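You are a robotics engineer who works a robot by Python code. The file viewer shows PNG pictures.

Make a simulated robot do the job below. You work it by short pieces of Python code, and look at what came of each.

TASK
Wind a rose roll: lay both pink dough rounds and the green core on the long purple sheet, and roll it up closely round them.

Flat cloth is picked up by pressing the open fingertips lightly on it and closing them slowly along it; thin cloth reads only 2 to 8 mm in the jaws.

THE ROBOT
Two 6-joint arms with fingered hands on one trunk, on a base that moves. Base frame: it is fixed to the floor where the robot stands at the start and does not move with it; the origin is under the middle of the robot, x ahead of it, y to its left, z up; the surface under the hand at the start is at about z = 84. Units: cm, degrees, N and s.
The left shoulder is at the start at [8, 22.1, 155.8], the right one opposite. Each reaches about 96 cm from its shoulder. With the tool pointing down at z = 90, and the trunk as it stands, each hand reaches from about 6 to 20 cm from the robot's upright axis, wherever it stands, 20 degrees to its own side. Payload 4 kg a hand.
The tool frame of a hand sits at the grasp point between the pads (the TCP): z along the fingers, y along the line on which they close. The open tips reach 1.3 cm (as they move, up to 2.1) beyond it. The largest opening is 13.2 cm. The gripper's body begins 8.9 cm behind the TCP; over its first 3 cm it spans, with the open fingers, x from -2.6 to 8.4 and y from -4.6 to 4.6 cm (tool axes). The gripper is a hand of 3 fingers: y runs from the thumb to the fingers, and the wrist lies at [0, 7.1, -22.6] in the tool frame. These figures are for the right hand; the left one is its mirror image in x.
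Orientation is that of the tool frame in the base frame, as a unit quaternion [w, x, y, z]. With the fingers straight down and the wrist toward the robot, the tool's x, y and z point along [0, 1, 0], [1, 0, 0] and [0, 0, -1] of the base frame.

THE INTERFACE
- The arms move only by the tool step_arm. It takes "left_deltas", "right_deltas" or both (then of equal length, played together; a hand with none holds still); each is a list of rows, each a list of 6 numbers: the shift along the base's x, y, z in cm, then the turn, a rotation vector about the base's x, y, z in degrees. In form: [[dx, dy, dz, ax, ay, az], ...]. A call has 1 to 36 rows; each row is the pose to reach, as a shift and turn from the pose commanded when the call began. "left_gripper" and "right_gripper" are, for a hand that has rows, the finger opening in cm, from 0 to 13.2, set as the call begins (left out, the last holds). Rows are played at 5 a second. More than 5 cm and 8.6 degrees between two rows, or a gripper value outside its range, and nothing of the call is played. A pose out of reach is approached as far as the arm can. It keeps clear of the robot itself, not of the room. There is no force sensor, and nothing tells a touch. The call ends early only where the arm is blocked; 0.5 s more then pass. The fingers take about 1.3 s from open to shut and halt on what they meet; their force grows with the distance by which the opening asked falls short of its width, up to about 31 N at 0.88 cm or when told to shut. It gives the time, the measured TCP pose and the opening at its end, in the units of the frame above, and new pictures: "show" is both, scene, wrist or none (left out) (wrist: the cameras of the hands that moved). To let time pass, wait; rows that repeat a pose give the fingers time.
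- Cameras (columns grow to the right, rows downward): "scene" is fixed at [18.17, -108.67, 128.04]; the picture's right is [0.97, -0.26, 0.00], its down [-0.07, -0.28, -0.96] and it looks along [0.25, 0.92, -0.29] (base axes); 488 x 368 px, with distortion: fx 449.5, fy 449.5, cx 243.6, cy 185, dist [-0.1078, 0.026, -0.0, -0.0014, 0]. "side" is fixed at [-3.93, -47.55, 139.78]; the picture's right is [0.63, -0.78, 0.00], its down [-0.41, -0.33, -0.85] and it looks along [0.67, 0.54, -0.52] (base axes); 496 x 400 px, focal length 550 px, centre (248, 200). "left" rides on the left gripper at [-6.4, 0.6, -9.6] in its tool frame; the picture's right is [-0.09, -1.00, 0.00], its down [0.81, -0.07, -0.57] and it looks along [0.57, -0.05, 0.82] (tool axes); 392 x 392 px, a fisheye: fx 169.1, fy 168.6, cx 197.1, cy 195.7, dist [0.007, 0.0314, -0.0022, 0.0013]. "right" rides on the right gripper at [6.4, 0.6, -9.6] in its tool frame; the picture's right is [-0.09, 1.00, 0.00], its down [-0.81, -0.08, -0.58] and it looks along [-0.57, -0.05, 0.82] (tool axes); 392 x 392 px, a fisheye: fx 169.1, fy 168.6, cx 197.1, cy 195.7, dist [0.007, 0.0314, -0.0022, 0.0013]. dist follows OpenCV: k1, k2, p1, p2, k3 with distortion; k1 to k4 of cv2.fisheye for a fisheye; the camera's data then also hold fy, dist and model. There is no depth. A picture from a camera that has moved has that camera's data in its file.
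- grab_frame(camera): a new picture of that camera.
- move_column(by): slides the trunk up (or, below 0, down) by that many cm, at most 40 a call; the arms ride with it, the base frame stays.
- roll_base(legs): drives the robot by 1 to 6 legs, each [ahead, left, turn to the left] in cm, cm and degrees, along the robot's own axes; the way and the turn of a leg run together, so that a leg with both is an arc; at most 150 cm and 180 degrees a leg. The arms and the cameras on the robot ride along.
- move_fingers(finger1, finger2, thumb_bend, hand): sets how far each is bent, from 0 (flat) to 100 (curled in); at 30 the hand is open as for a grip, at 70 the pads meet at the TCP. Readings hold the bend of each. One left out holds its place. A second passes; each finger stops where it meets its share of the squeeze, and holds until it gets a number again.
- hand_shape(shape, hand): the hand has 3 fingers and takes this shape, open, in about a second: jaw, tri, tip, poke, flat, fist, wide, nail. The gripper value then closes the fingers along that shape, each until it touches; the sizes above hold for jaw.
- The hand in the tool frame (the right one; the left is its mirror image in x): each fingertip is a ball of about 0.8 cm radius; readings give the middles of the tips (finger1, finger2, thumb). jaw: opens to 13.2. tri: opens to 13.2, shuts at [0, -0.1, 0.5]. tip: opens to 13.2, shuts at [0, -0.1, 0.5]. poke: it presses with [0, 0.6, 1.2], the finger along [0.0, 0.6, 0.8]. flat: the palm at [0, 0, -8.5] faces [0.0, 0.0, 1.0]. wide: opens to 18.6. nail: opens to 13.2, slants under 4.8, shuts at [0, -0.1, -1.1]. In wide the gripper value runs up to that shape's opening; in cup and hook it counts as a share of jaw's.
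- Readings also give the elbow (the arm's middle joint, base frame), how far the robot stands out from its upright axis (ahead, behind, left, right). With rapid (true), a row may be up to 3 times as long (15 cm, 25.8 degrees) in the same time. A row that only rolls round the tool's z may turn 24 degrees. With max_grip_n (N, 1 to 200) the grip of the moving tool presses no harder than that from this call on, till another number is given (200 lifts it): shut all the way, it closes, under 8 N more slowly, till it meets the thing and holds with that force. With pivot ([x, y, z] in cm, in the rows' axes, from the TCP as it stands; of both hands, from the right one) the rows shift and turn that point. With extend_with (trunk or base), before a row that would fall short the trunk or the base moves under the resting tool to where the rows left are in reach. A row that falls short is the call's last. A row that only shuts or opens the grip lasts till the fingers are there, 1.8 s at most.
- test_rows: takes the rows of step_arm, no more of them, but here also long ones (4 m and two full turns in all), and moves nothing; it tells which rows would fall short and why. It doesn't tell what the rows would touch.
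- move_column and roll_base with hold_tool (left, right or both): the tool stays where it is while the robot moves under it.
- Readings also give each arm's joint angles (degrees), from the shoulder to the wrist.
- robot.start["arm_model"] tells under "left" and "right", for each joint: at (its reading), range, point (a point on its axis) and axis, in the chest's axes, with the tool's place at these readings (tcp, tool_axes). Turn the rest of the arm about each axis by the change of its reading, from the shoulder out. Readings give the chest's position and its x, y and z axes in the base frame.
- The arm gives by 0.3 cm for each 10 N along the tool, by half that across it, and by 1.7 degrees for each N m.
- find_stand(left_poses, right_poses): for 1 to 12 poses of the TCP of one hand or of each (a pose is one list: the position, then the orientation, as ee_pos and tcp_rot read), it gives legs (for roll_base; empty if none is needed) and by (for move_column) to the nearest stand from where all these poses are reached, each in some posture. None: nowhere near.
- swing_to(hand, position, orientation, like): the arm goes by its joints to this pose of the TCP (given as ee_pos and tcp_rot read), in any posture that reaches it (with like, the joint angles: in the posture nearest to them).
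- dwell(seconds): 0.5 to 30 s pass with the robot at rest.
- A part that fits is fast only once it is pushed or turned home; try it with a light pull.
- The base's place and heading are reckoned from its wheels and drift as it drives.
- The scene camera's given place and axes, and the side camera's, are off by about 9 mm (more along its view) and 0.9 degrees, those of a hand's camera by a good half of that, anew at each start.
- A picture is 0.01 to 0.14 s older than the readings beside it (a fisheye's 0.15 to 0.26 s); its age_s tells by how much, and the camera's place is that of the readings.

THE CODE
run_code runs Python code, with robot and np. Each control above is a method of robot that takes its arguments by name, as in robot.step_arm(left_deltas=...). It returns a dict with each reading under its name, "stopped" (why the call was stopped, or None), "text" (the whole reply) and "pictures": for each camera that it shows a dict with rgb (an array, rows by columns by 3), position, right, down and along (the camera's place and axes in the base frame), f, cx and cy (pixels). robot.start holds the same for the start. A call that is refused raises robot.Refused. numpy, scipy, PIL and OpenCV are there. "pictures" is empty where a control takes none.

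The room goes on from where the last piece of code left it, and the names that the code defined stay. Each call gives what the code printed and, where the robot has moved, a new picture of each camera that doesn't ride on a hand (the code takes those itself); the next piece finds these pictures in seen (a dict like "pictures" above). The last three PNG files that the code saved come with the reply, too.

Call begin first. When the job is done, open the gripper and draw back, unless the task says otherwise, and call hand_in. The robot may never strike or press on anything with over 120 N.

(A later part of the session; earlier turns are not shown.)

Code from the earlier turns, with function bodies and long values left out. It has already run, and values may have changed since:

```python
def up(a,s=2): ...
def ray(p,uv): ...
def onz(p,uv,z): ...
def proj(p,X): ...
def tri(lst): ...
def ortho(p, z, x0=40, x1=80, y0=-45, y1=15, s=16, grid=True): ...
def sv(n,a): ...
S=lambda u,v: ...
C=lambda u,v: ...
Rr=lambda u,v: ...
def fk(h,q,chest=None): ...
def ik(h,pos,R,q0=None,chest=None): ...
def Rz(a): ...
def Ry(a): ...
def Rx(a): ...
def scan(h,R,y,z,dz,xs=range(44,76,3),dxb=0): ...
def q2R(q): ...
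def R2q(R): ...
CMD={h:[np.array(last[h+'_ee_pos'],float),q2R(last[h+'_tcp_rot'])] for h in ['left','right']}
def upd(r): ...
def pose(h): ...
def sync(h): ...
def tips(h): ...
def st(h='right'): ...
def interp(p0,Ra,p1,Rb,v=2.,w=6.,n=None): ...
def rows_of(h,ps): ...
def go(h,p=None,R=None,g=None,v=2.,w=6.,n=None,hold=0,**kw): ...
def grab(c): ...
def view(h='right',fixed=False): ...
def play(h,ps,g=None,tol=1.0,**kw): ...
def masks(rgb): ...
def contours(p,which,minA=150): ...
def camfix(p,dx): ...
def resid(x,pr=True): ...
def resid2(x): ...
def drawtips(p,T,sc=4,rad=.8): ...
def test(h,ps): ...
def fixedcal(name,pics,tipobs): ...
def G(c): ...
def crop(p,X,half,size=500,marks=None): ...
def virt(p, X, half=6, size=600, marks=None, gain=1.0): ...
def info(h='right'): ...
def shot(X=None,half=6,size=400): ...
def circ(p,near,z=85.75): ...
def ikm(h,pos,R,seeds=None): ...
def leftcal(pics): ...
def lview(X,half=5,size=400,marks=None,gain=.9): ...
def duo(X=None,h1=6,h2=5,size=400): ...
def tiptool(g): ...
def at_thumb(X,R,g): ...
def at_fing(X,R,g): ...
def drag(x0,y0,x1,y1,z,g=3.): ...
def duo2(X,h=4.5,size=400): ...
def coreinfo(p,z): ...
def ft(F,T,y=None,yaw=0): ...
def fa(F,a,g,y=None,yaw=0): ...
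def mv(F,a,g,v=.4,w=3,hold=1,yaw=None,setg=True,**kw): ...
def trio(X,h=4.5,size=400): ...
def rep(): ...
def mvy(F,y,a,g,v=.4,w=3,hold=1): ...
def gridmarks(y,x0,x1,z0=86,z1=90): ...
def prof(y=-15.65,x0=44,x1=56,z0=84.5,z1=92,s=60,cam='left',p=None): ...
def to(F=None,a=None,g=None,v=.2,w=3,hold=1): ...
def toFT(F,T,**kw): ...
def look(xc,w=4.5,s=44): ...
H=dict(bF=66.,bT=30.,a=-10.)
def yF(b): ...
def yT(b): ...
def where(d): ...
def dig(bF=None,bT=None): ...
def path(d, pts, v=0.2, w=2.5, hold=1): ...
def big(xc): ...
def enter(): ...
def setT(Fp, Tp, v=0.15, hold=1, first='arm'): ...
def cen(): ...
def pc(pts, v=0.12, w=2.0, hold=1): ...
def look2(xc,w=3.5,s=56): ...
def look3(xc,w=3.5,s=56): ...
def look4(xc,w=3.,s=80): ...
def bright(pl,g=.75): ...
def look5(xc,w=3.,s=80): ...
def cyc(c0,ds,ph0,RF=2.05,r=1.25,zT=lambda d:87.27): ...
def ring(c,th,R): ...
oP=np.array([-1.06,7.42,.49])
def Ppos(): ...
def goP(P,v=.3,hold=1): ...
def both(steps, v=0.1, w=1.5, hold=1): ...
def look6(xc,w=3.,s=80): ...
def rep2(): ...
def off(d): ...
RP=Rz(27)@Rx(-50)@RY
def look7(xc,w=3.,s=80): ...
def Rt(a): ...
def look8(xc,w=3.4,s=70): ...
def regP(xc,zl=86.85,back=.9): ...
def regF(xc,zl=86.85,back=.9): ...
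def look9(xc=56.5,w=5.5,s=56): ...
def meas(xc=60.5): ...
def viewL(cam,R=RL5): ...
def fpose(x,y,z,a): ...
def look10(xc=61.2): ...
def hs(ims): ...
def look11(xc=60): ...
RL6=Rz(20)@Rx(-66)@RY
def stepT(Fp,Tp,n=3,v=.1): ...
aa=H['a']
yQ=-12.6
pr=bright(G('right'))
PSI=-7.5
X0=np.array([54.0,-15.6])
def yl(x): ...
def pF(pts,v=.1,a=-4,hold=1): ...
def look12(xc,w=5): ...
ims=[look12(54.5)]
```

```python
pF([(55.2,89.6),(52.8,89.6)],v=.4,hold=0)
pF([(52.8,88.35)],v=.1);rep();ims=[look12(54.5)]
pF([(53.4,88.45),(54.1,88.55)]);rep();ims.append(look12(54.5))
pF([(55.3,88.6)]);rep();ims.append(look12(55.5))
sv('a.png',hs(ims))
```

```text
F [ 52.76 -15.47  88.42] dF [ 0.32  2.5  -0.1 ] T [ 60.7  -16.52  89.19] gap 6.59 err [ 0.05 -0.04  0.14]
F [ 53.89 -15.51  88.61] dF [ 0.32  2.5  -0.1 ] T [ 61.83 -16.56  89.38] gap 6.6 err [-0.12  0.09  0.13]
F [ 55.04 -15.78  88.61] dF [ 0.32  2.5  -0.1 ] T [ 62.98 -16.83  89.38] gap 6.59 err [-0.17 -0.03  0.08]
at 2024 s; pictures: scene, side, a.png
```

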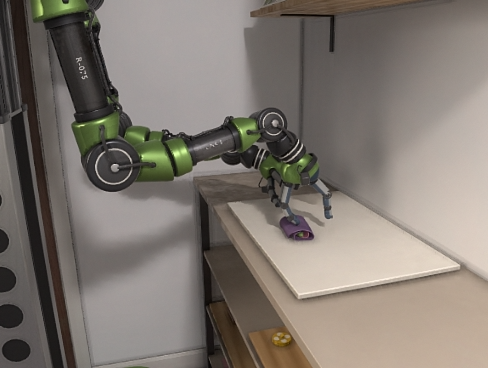

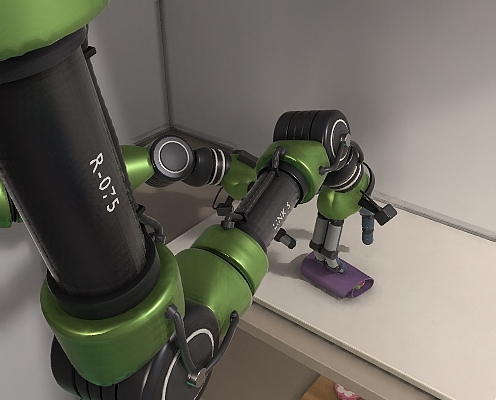

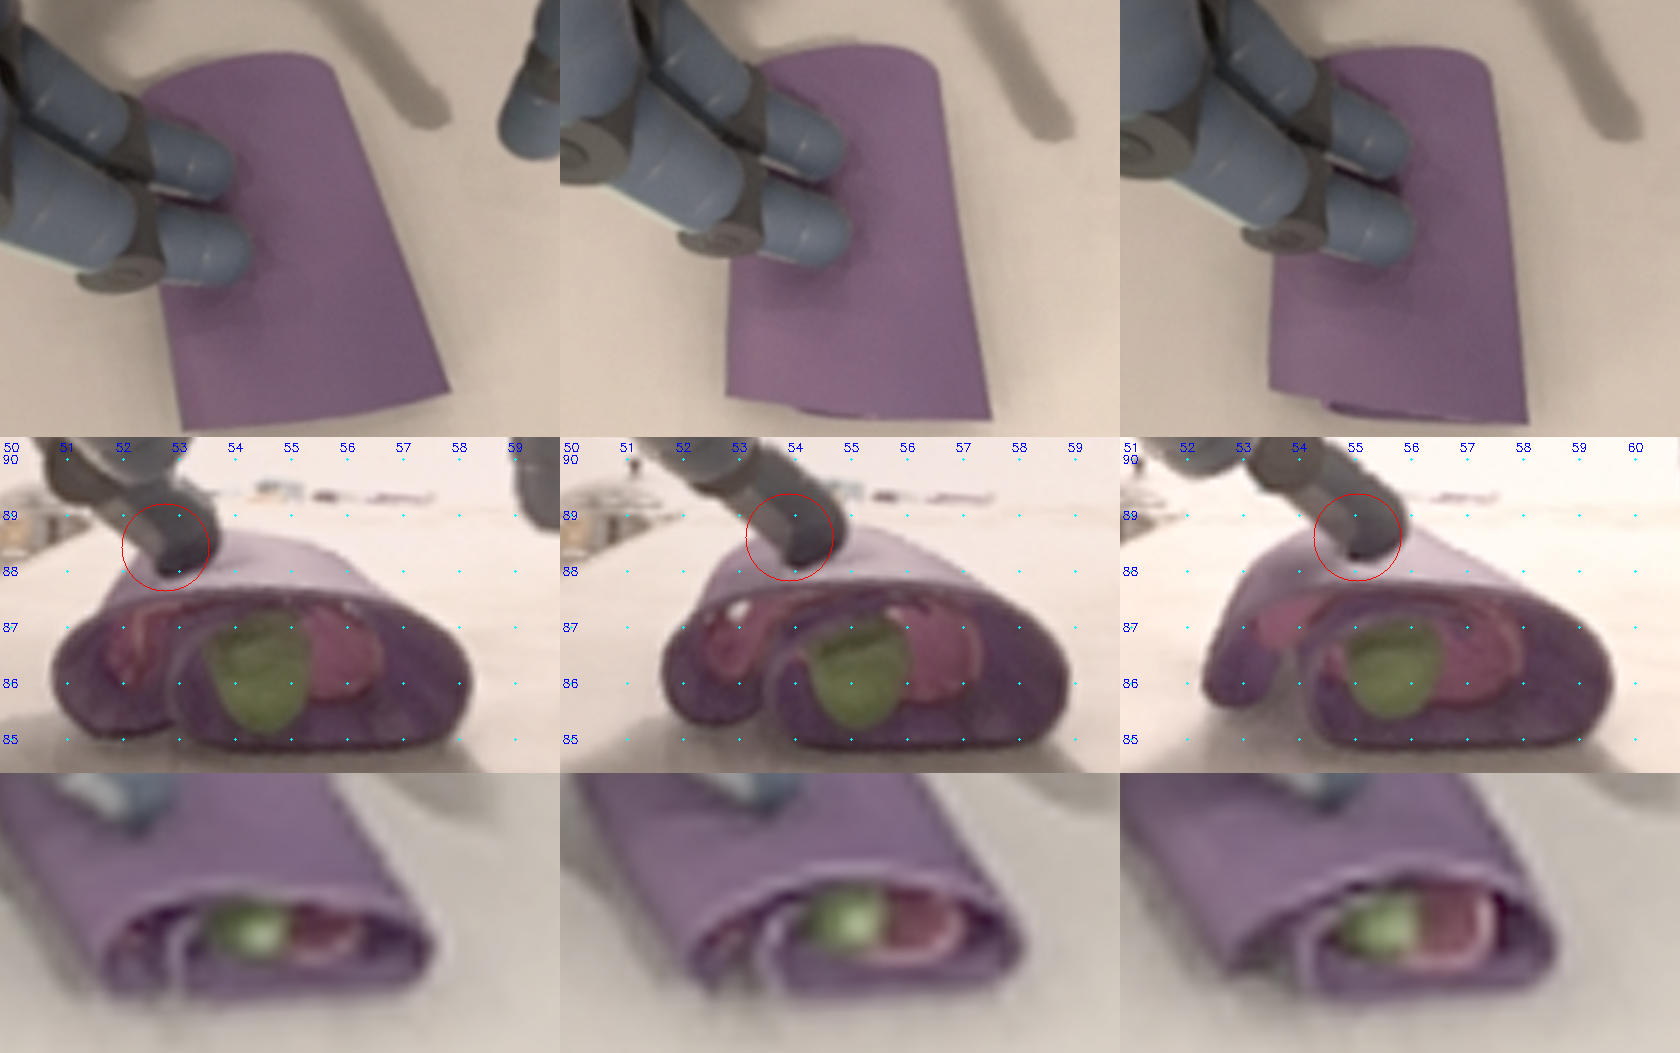

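```python
pF([(56.2,88.7),(57.1,88.65)]);rep();ims=[look12(56)]
pF([(57.1,89.8)],v=.2)
viewL((57.5,4.0,90.0),RL6)
ims.append(look12(56))
sv('a.png',hs(ims))
```

```text
F [ 56.89 -15.99  88.66] dF [ 0.31  2.5  -0.1 ] T [ 64.83 -17.01  89.43] gap 6.56 err [-0.12  0.01  0.08]
at 2032 s; pictures: scene, side, a.png
```

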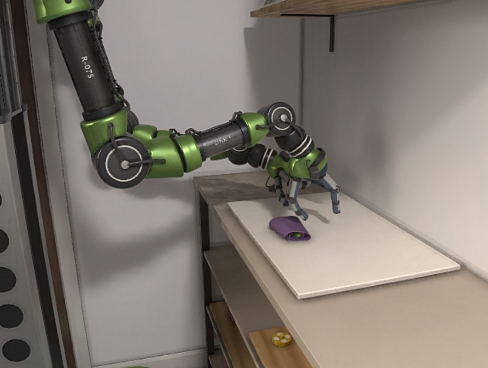

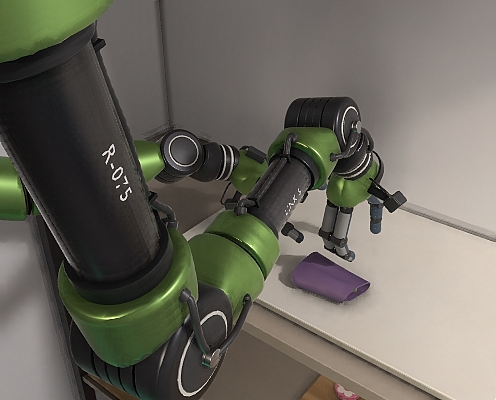

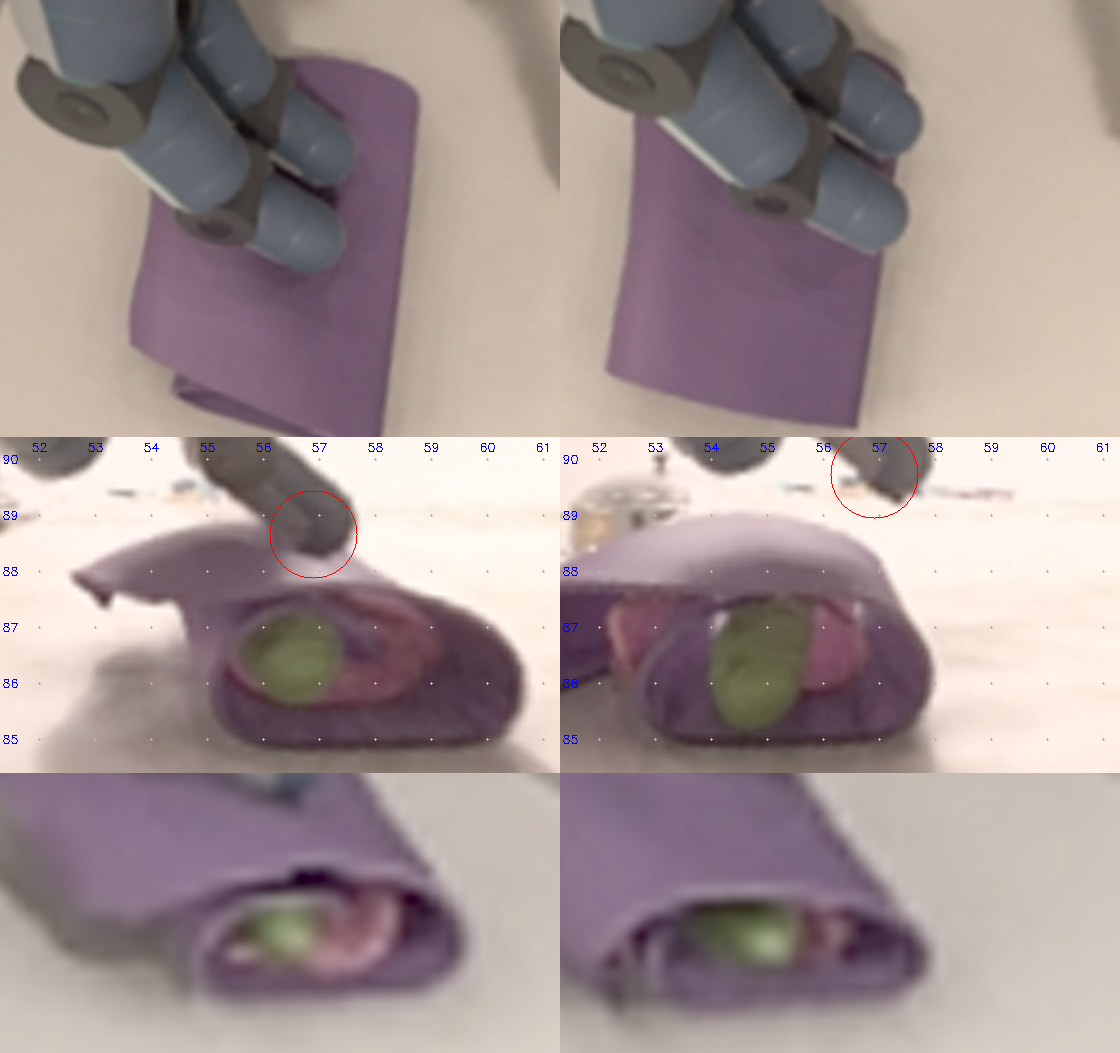

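```python
goP((53.5,-6.5,89.5),v=.8,hold=0)
goP((53.3,-8.3,87.0),v=.5,hold=0)
pF([(53.1,89.8)],v=.4,hold=0)
def look13(xc,w=5):
    robot.dwell(seconds=.5)
    pl=bright(G('left'))
    a=prof(y=-13.,x0=xc-w+.3,x1=xc+w+.29,z0=84.4,z1=90.4,s=56,p=pl)
    n=a.shape[1]
    b=shot(np.array([xc,yl(xc),87.3]),7.5,n)[int(n*.12):int(n*.9)]
    c=virt(G('scene'),(xc-.6,yl(xc)-4.5,87.3),w,n,gain=1.5)['rgb'][int(n*.25):int(n*.75)]
    return np.vstack([b,a,c])
ims=[look13(54.5)]
pF([(53.1,88.4)],v=.1)
pF([(53.7,88.5),(54.4,88.6),(55.5,88.65)]);rep();ims.append(look13(55.5))
pF([(56.4,88.7),(57.5,88.65)]);rep();ims.append(look13(56.5))
sv('a.png',hs(ims))
```

```text
F [ 55.21 -15.8   88.75] dF [ 0.32  2.5  -0.1 ] T [ 63.15 -16.85  89.52] gap 6.56 err [-0.2  -0.02  0.17]
F [ 57.4  -16.    88.77] dF [ 0.32  2.5  -0.1 ] T [ 65.34 -17.05  89.54] gap 6.57 err [-0.01  0.04  0.19]
at 2054 s; pictures: scene, side, a.png
```

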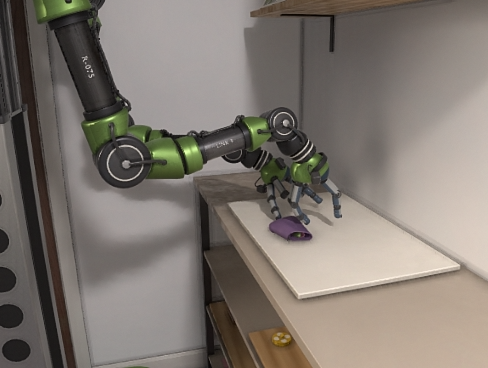

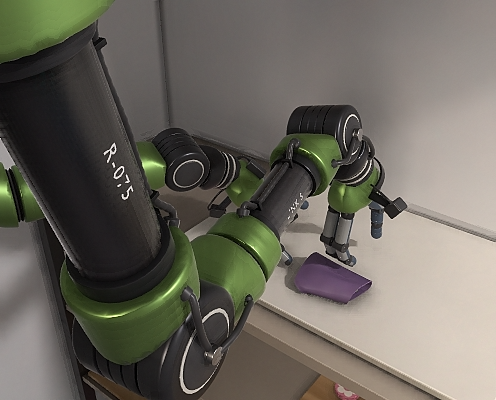

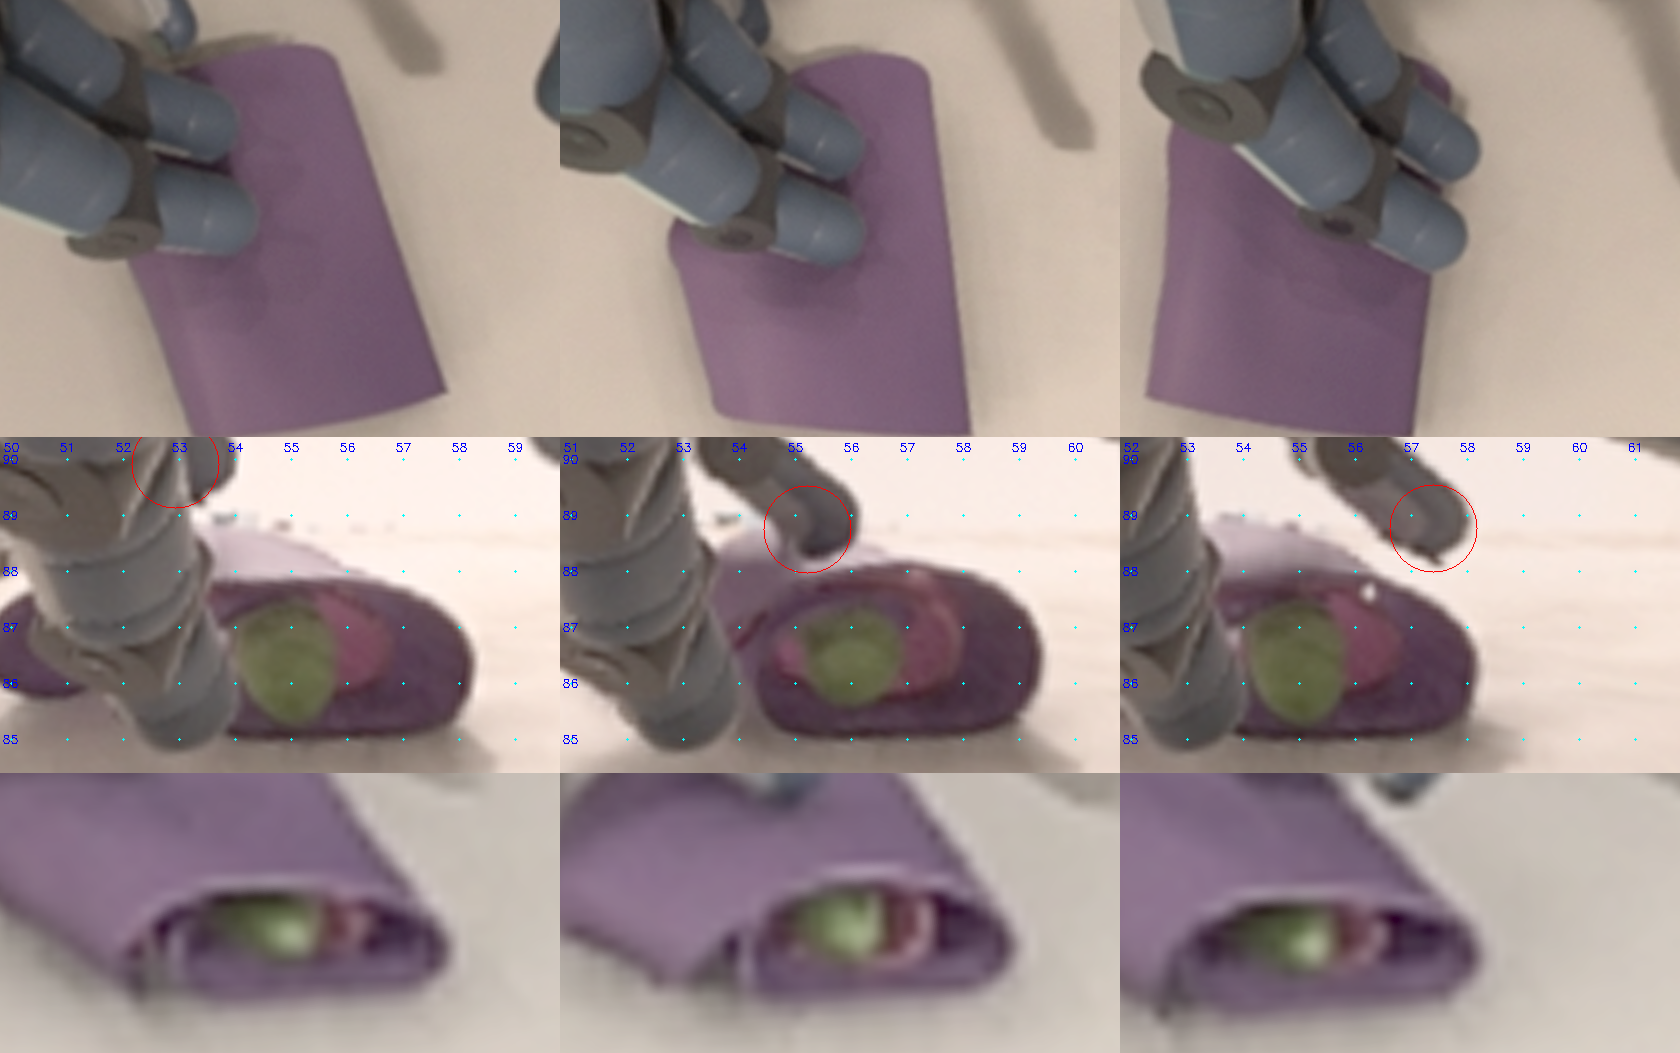

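```python
X0=np.array([54.0,-16.3])   # line of the right fingers
yP=lambda x: yl(x)+3.55
goP((53.3,-8.3,90.2),v=.5,hold=0)
pF([(57.5,89.9),(53.0,89.9)],v=.4,hold=0)
pF([(53.0,88.3)],v=.1)
pF([(53.6,88.4),(54.3,88.5),(55.8,88.55)]);rep();ims=[look13(55.5)]
goP((54.9,yP(55),90.2),v=.4,hold=0)
goP((54.9,yP(55),88.45),v=.1,hold=1);rep2();ims.append(look13(55.5))
pF([(55.8,89.9)],v=.12);rep2();ims.append(look13(55.5))
sv('a.png',hs(ims))
```

```text
F [ 55.68 -16.4   88.48] dF [ 0.32  2.5  -0.1 ] T [ 63.62 -17.45  89.25] gap 6.56 err [-0.03  0.12  0.  ]
F [ 55.68 -16.4   88.47] dF [ 0.32  2.5  -0.1 ] T [ 63.62 -17.45  89.24] gap 6.56 err [-0.03  0.12 -0.01]
P [ 54.74 -12.7   88.3 ] cmd [ 54.9  -12.88  88.45] | F [ 55.8  -16.54  88.55] T [ 63.67 -17.57  89.21] {'bF': 66, 'bT': 36, 'a': -4}
F [ 55.64 -16.45  89.78] dF [ 0.32  2.5  -0.1 ] T [ 63.58 -17.5   90.55] gap 6.56 err [-0.07  0.07 -0.05]
P [ 54.74 -12.7   88.27] cmd [ 54.9  -12.88  88.45] | F [ 55.8  -16.54  89.9 ] T [ 63.67 -17.57  90.56] {'bF': 66, 'bT': 36, 'a': -4}
at 2081 s; pictures: scene, side, a.png
```

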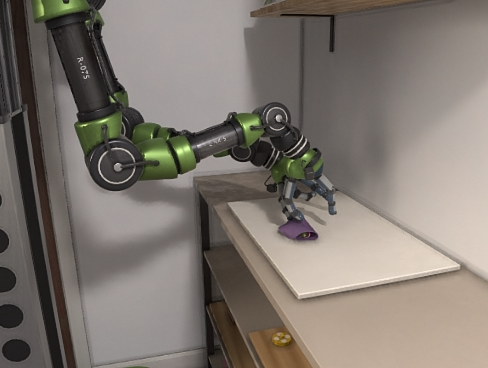

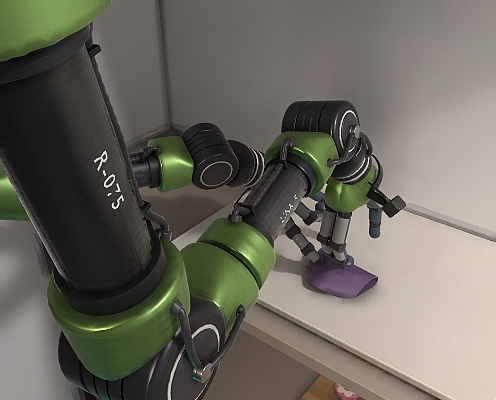

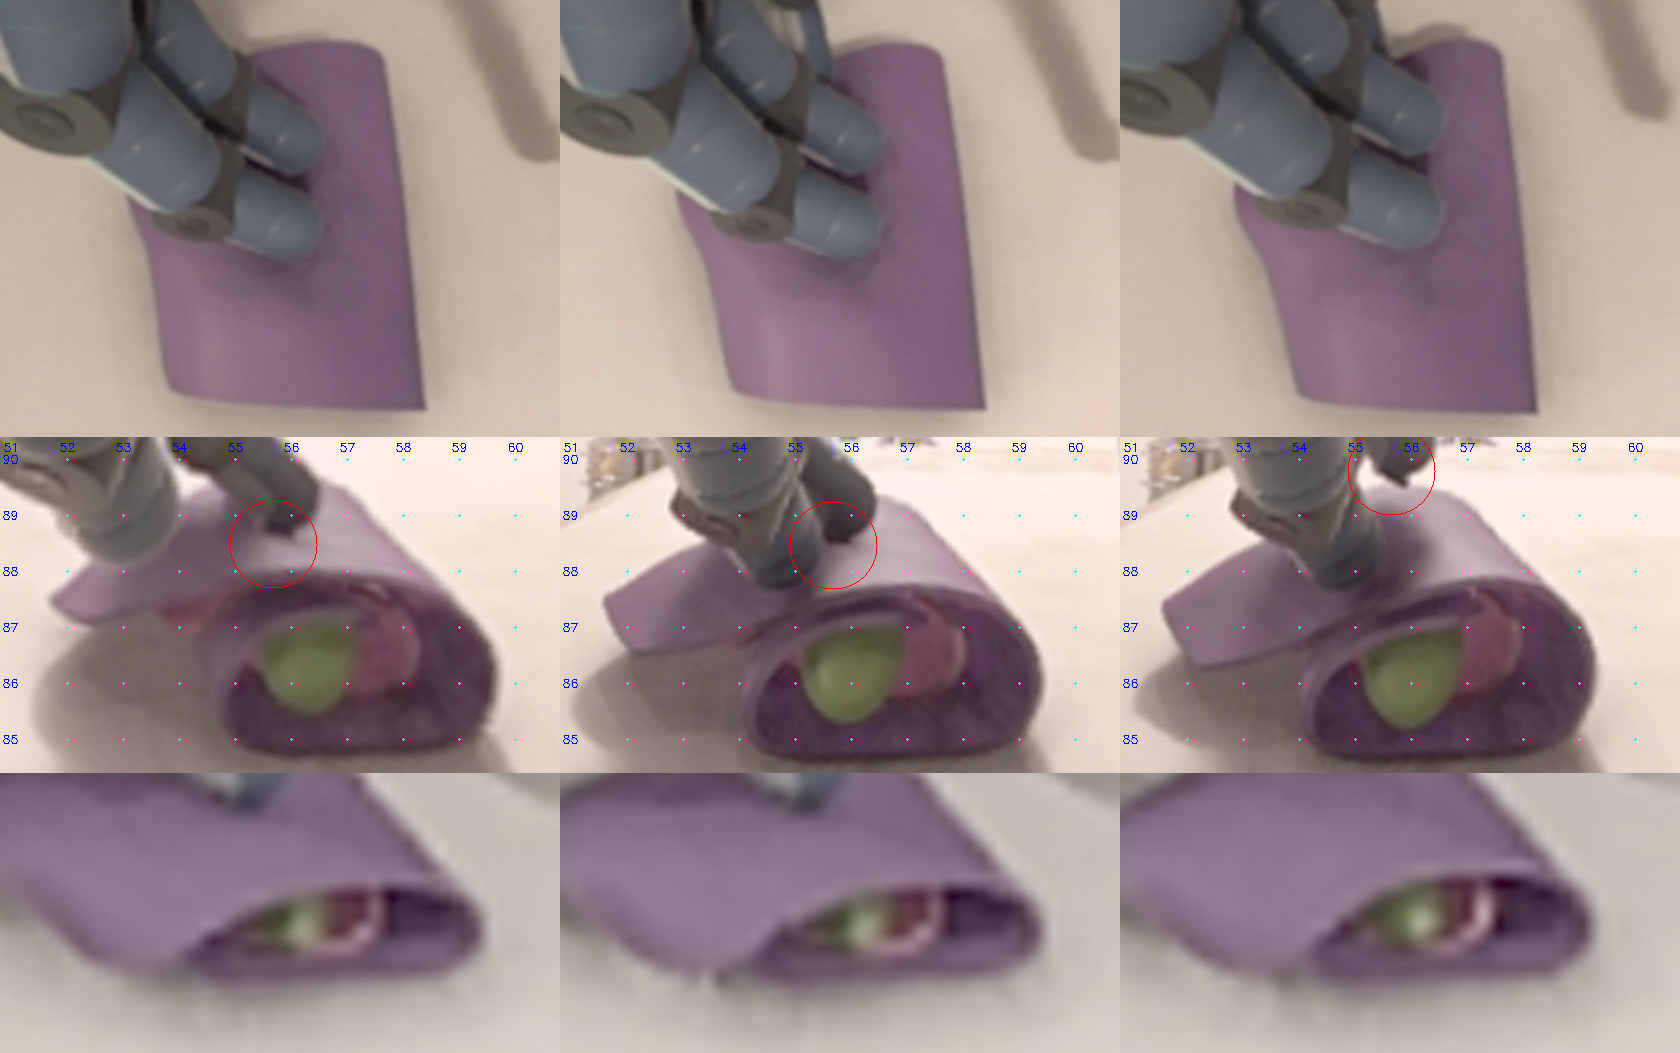

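```python
def both2(steps,v=.1,a=-4,hold=1):
    # steps: (Fx,Fz,Px,Pz)
    cur=where('F');a0=H['a'];cp=Ppos();pr=[];pl=[]
    for Fx,Fz,Px,Pz in steps:
        X=np.array([Fx,yl(Fx),Fz]);Pq=np.array([Px,yP(Px),Pz])
        n=max(1,int(np.ceil(max(np.linalg.norm(X-cur)/v,np.linalg.norm(Pq-cp)/v,abs(a-a0)/1.5))))
        for k in range(1,n+1):
            s=k/n;R=Rt(a0+(a-a0)*s);pr.append((cur+(X-cur)*s-R@off('F'),R));pl.append((cp+(Pq-cp)*s-RP@oP,RP))
        cur,a0,cp=X,a,Pq
    pr+=[pr[-1]]*hold;pl+=[pl[-1]]*hold;H['a']=a0
    while pr:
        r=upd(robot.step_arm(right_deltas=rows_of('right',pr[:36]),left_deltas=rows_of('left',pl[:36])))
        CMD['right']=list(pr[:36][-1]);CMD['left']=list(pl[:36][-1]);pr=pr[36:];pl=pl[36:]
        if r.get('stopped') or 'short' in r['text']:
            print(r['text']);sync('left');sync('right');raise RuntimeError('short')
pF([(54.1,89.9)],v=.4,hold=0)
pF([(54.1,88.3)],v=.1);rep()
both2([(55.2,88.5,56.0,88.7)]);rep2();ims=[look13(56)]
both2([(56.3,88.65,57.1,88.8)]);rep2();ims.append(look13(56.5))
sv('a.png',hs(ims))
```

```text
F [ 53.87 -16.43  88.34] dF [ 0.32  2.5  -0.1 ] T [ 61.81 -17.48  89.11] gap 6.56 err [-0.14 -0.13  0.11]
F [ 54.87 -16.62  88.5 ] dF [ 0.32  2.5  -0.1 ] T [ 62.81 -17.67  89.27] gap 6.56 err [-0.24 -0.18  0.07]
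P [ 55.94 -12.98  88.48] cmd [ 56.   -13.01  88.7 ] | F [ 55.2  -16.46  88.5 ] T [ 63.07 -17.49  89.16] {'bF': 66, 'bT': 36, 'a': -4}
F [ 56.04 -16.53  88.58] dF [ 0.32  2.5  -0.1 ] T [ 63.98 -17.58  89.35] gap 6.56 err [-0.17  0.06  0.  ]
P [ 57.05 -13.07  88.61] cmd [ 57.1  -13.16  88.8 ] | F [ 56.3  -16.6   88.65] T [ 64.17 -17.64  89.31] {'bF': 66, 'bT': 36, 'a': -4}
at 2093 s; pictures: scene, side, a.png
```

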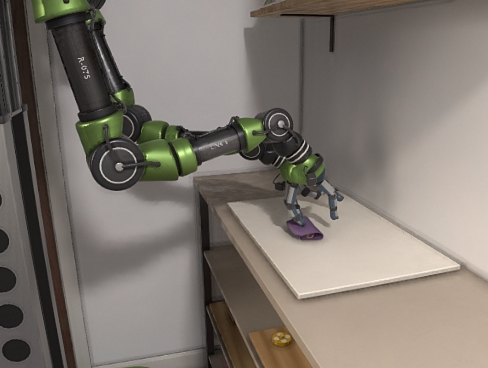

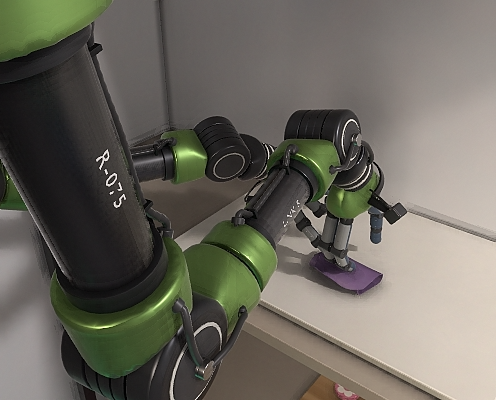

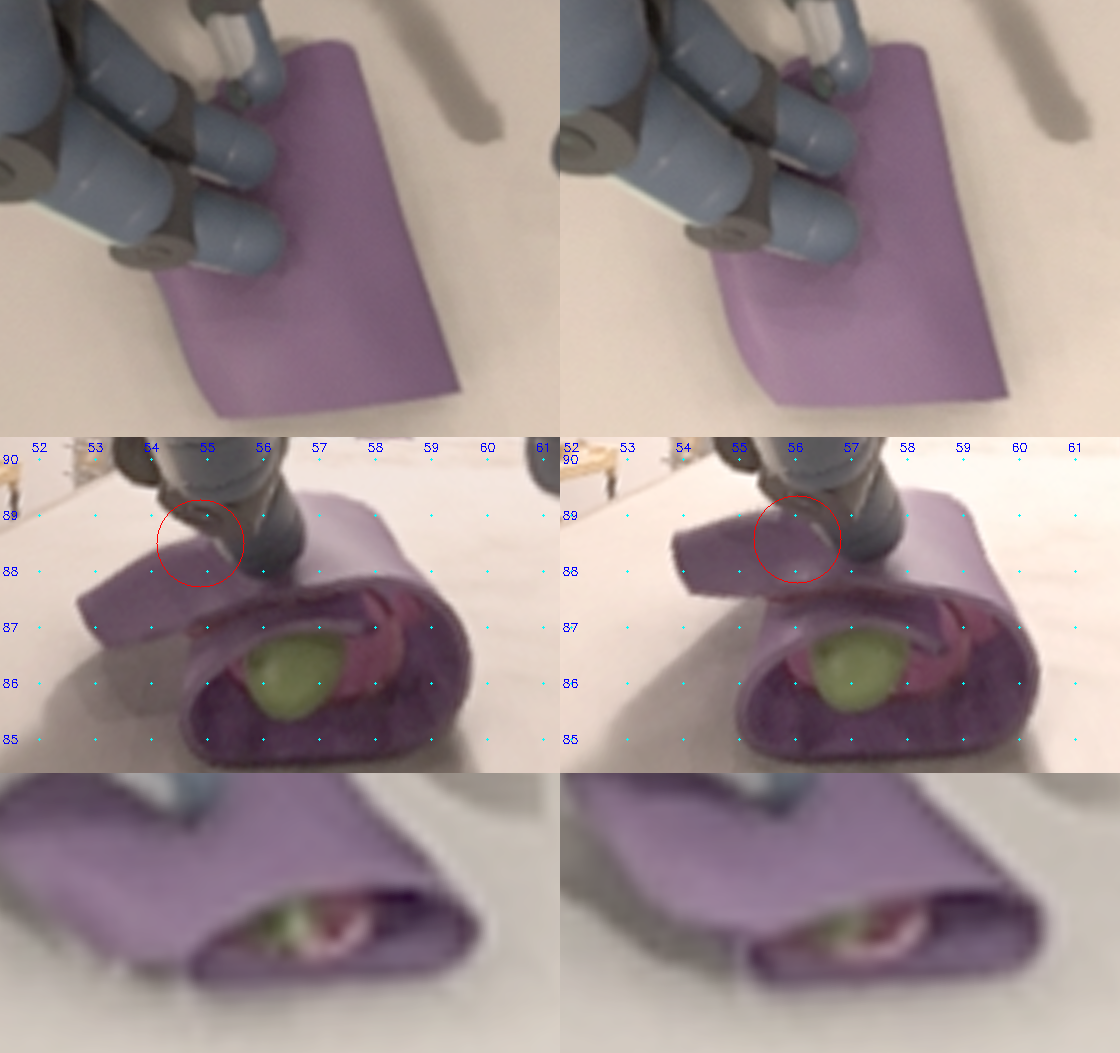

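```python
goP((57.1,-13.0,89.6),v=.2,hold=0)
goP((56.0,-8.5,90.0),v=.5,hold=0)
goP((54.2,-8.3,86.95),v=.5,hold=0)
goP((54.1,-10.8,86.85),v=.3,hold=1);ims=[look13(56.5)]
goP((53.95,-12.7,86.85),v=.15,hold=0)
goP((54.5,-12.7,86.85),v=.1,hold=1);rep2();ims.append(look13(56.5))
pF([(56.3,90.2)],v=.12);rep2();ims.append(look13(56.5))
sv('a.png',hs(ims))
```

```text
F [ 56.03 -16.51  88.59] dF [ 0.32  2.5  -0.1 ] T [ 63.97 -17.56  89.36] gap 6.56 err [-0.18  0.08  0.01]
P [ 54.49 -12.44  86.73] cmd [ 54.5  -12.7   86.85] | F [ 56.3  -16.6   88.65] T [ 64.17 -17.64  89.31] {'bF': 66, 'bT': 36, 'a': -4}
F [ 56.22 -16.61  90.14] dF [ 0.32  2.5  -0.1 ] T [ 64.16 -17.66  90.91] gap 6.56 err [ 0.01 -0.02  0.01]
P [ 54.53 -12.44  86.75] cmd [ 54.5  -12.7   86.85] | F [ 56.3 -16.6  90.2] T [ 64.17 -17.64  90.86] {'bF': 66, 'bT': 36, 'a': -4}
at 2110 s; pictures: scene, side, a.png
```

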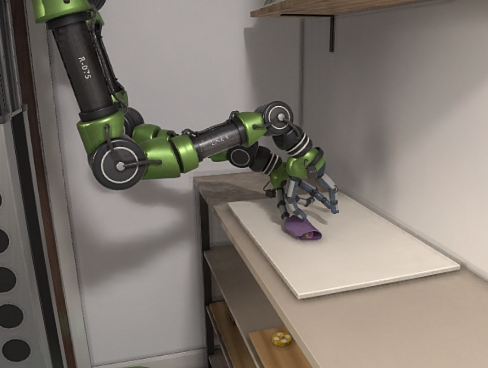

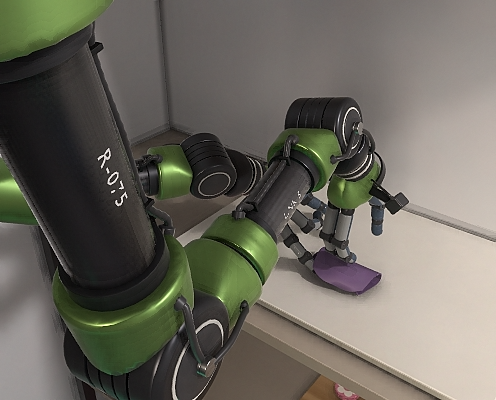

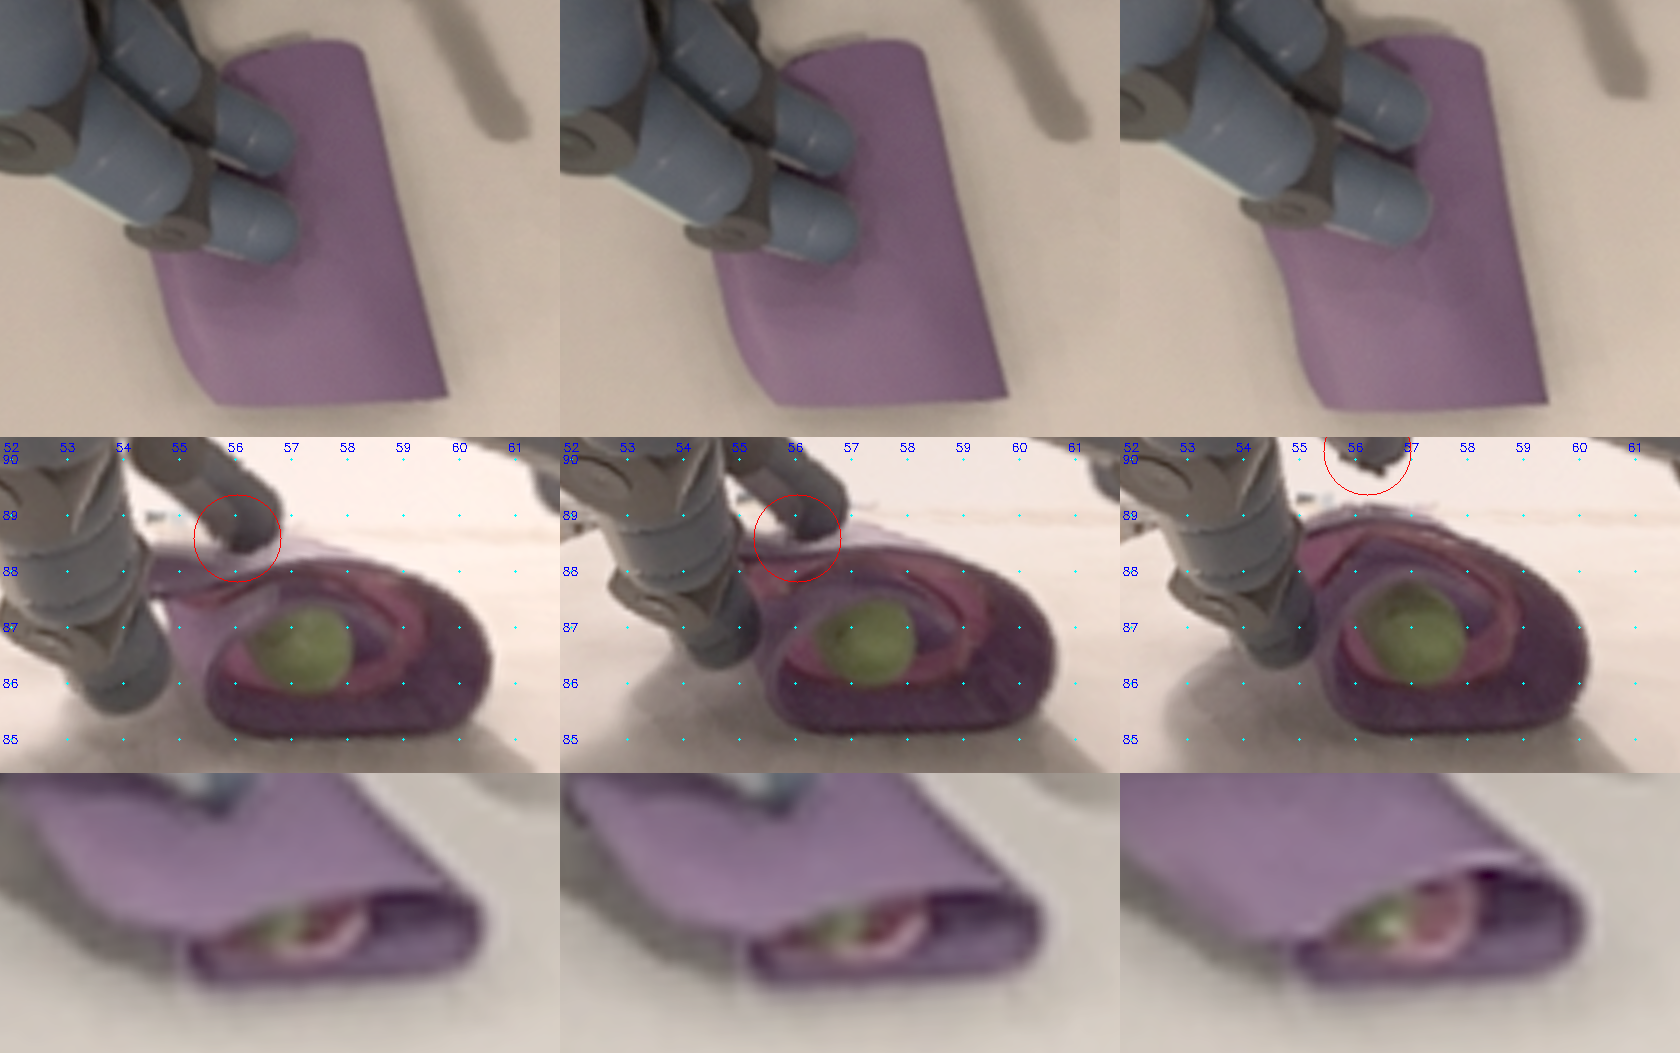

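```python
pF([(53.5,92)],v=.5,a=0)
robot.dwell(seconds=.5)
pr=bright(G('right'));print(pr['position'])
sv('b.png',ortho(pr,86.8,50,63,-24,-7,s=50))
rep2()
```

```text
[ 53.56 -22.53 102.24]
F [ 53.4  -16.29  91.99] dF [ 0.31  2.5  -0.09] T [ 61.38 -17.31  92.21] gap 6.56 err [-0.01 -0.07  0.06]
P [ 54.52 -12.44  86.75] cmd [ 54.5  -12.7   86.85] | F [ 53.5  -16.23  92.  ] T [ 61.39 -17.27  92.1 ] {'bF': 66, 'bT': 36, 'a': 0}
at 2112 s; pictures: scene, side, b.png
```

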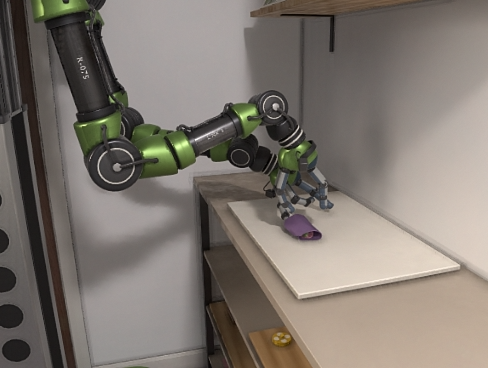

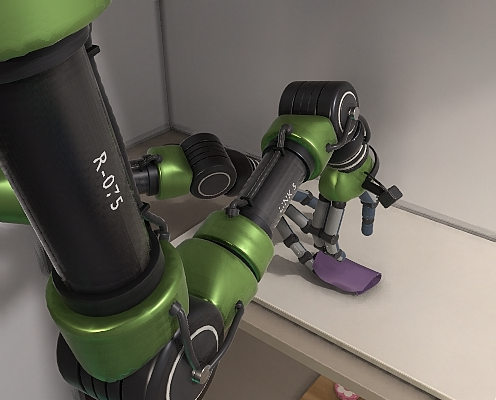

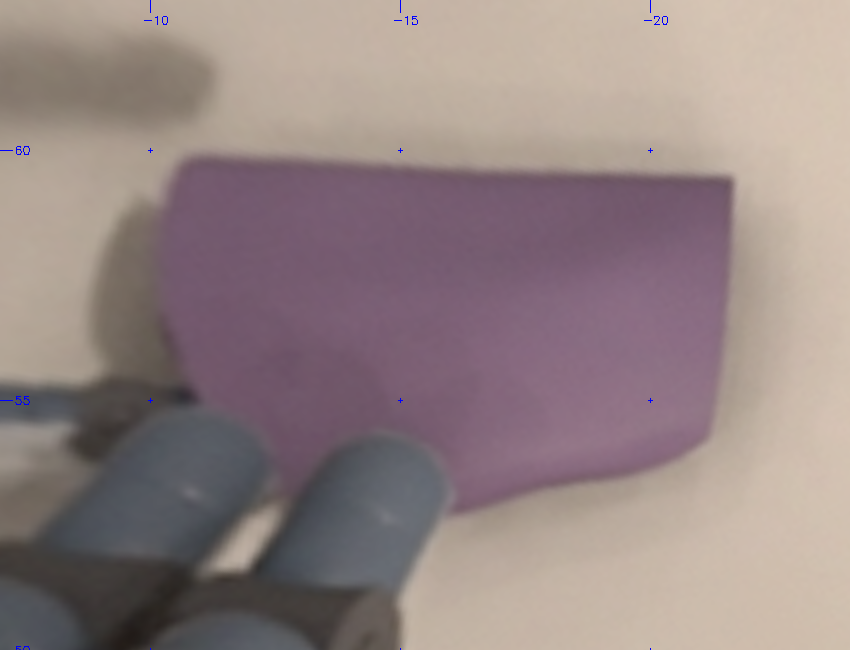

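```python
YAW=-4.5
path('T',[(61.2,91,15,-17.0),(61.0,88.5,27,-17.0),(60.8,86.75,27,-17.0)],v=.4,w=2.5)
rep();ims=[look13(57)]
path('T',[(60.4,86.75,27,-17.0),(59.8,87.15,27,-17.0)],v=.08);rep();ims.append(look13(57))
path('T',[(59.2,87.6,27,-17.0)],v=.08);rep();ims.append(look13(57))
sv('a.png',hs(ims))
```

```text
F [ 53.52 -16.19  90.28] dF [ 0.24  2.51 -0.07] T [ 60.74 -17.03  86.83] gap 6.56 err [-0.08 -0.05  0.02]
F [ 52.51 -16.17  90.7 ] dF [ 0.24  2.51 -0.07] T [ 59.73 -17.01  87.25] gap 6.57 err [-0.09 -0.03  0.04]
F [ 51.97 -16.15  91.  ] dF [ 0.24  2.51 -0.07] T [ 59.19 -16.99  87.56] gap 6.57 err [-0.03 -0.01 -0.11]
at 2124 s; pictures: scene, side, a.png
```

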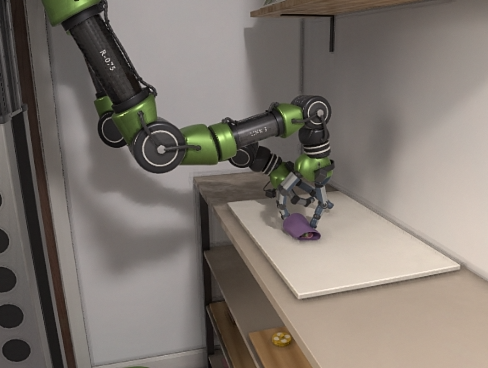

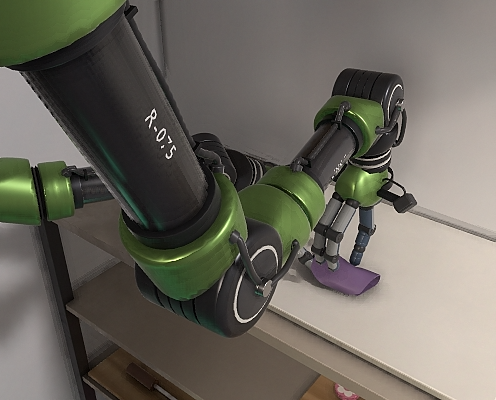

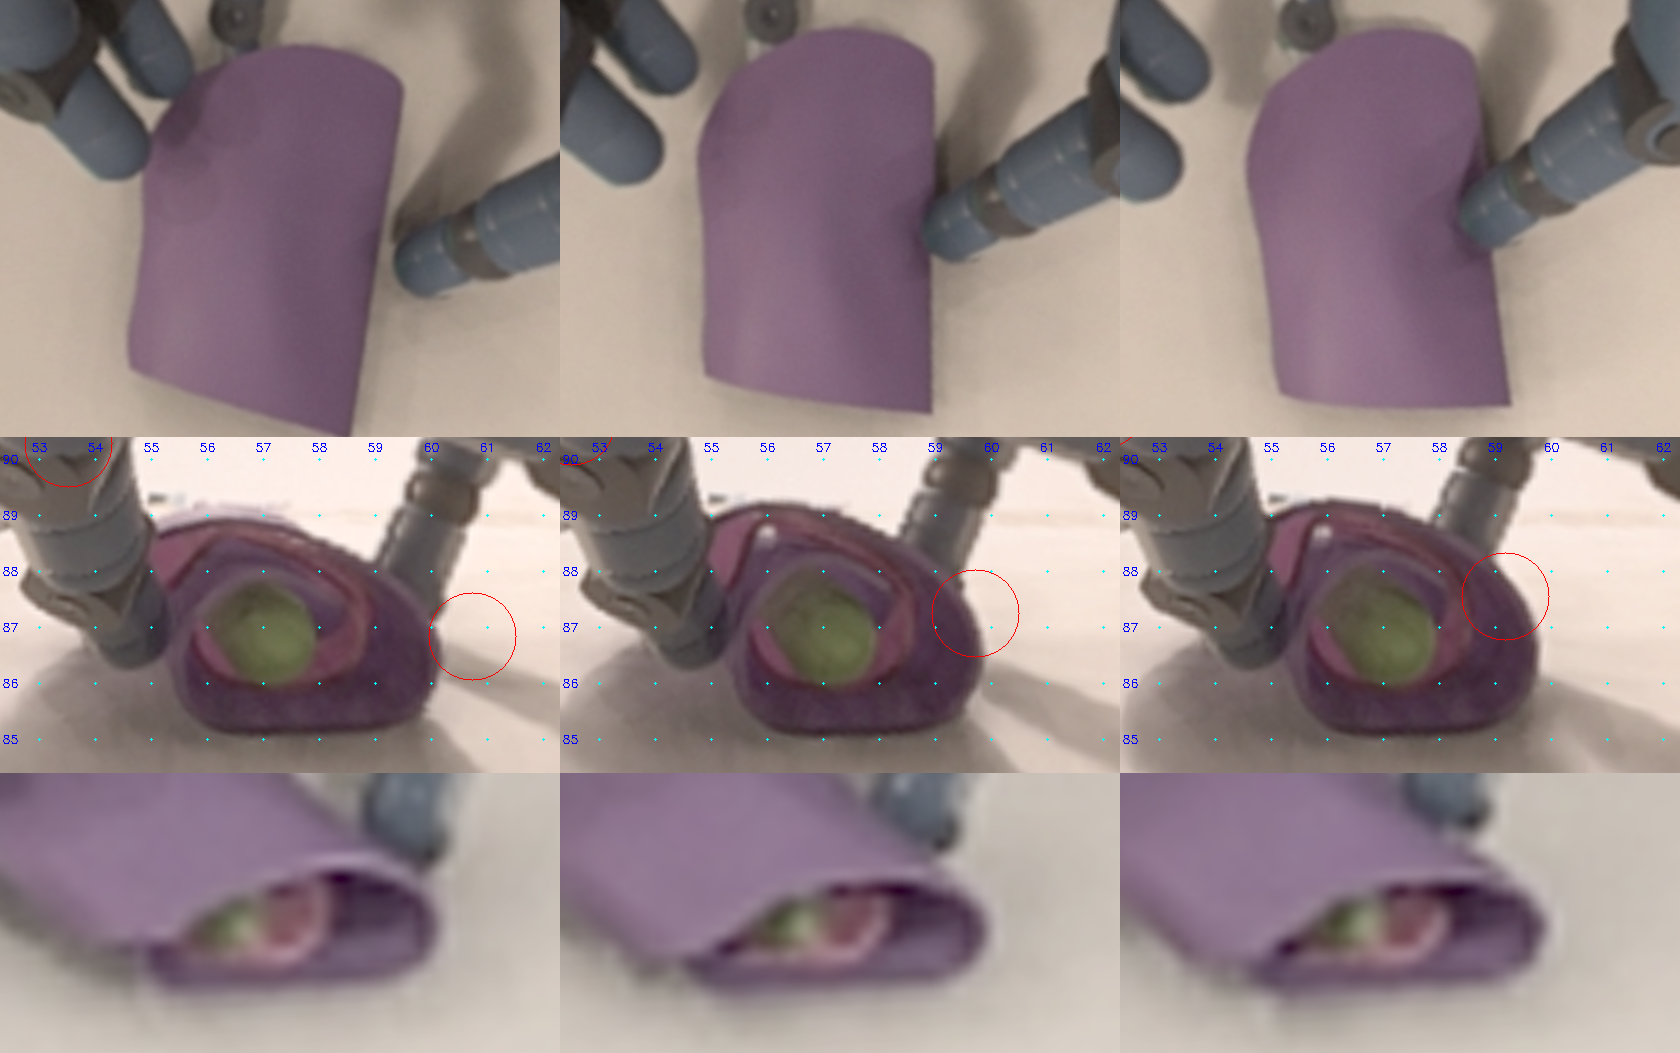

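```python
path('T',[(60.3,88.3,27,-17.0),(61.5,91.5,12,-17.0)],v=.3,w=2.5,hold=0)
PSI=-5.5;X0=np.array([55.0,-16.9]);YAW=-4.5
pF([(54.9,90.3)],v=.4);ims=[look13(57)]
pF([(54.9,88.45)],v=.1);rep()
yP=lambda x: -12.7+(x-54.5)*np.tan(np.radians(PSI))
both2([(56.0,88.6,54.8,86.85)]);rep2();ims.append(look13(57))
both2([(57.3,88.7,55.35,86.85)]);rep2();ims.append(look13(57.5))
sv('a.png',hs(ims))
```

```text
F [ 54.84 -16.97  88.32] dF [ 0.19  2.51 -0.1 ] T [ 62.82 -17.6   89.12] gap 6.57 err [ 0.02 -0.09 -0.05]
F [ 55.85 -17.05  88.64] dF [ 0.19  2.51 -0.1 ] T [ 63.83 -17.68  89.44] gap 6.57 err [-0.07 -0.06  0.12]
P [ 54.79 -12.62  86.62] cmd [ 54.8  -12.73  86.85] | F [ 56.  -17.   88.6] T [ 63.91 -17.62  89.26] {'bF': 66, 'bT': 36, 'a': -4}
F [ 57.04 -16.98  88.69] dF [ 0.19  2.51 -0.1 ] T [ 65.02 -17.61  89.49] gap 6.57 err [-0.18  0.13  0.07]
P [ 55.41 -12.58  86.61] cmd [ 55.35 -12.78  86.85] | F [ 57.3  -17.12  88.7 ] T [ 65.21 -17.74  89.36] {'bF': 66, 'bT': 36, 'a': -4}
at 2141 s; pictures: scene, side, a.png
```

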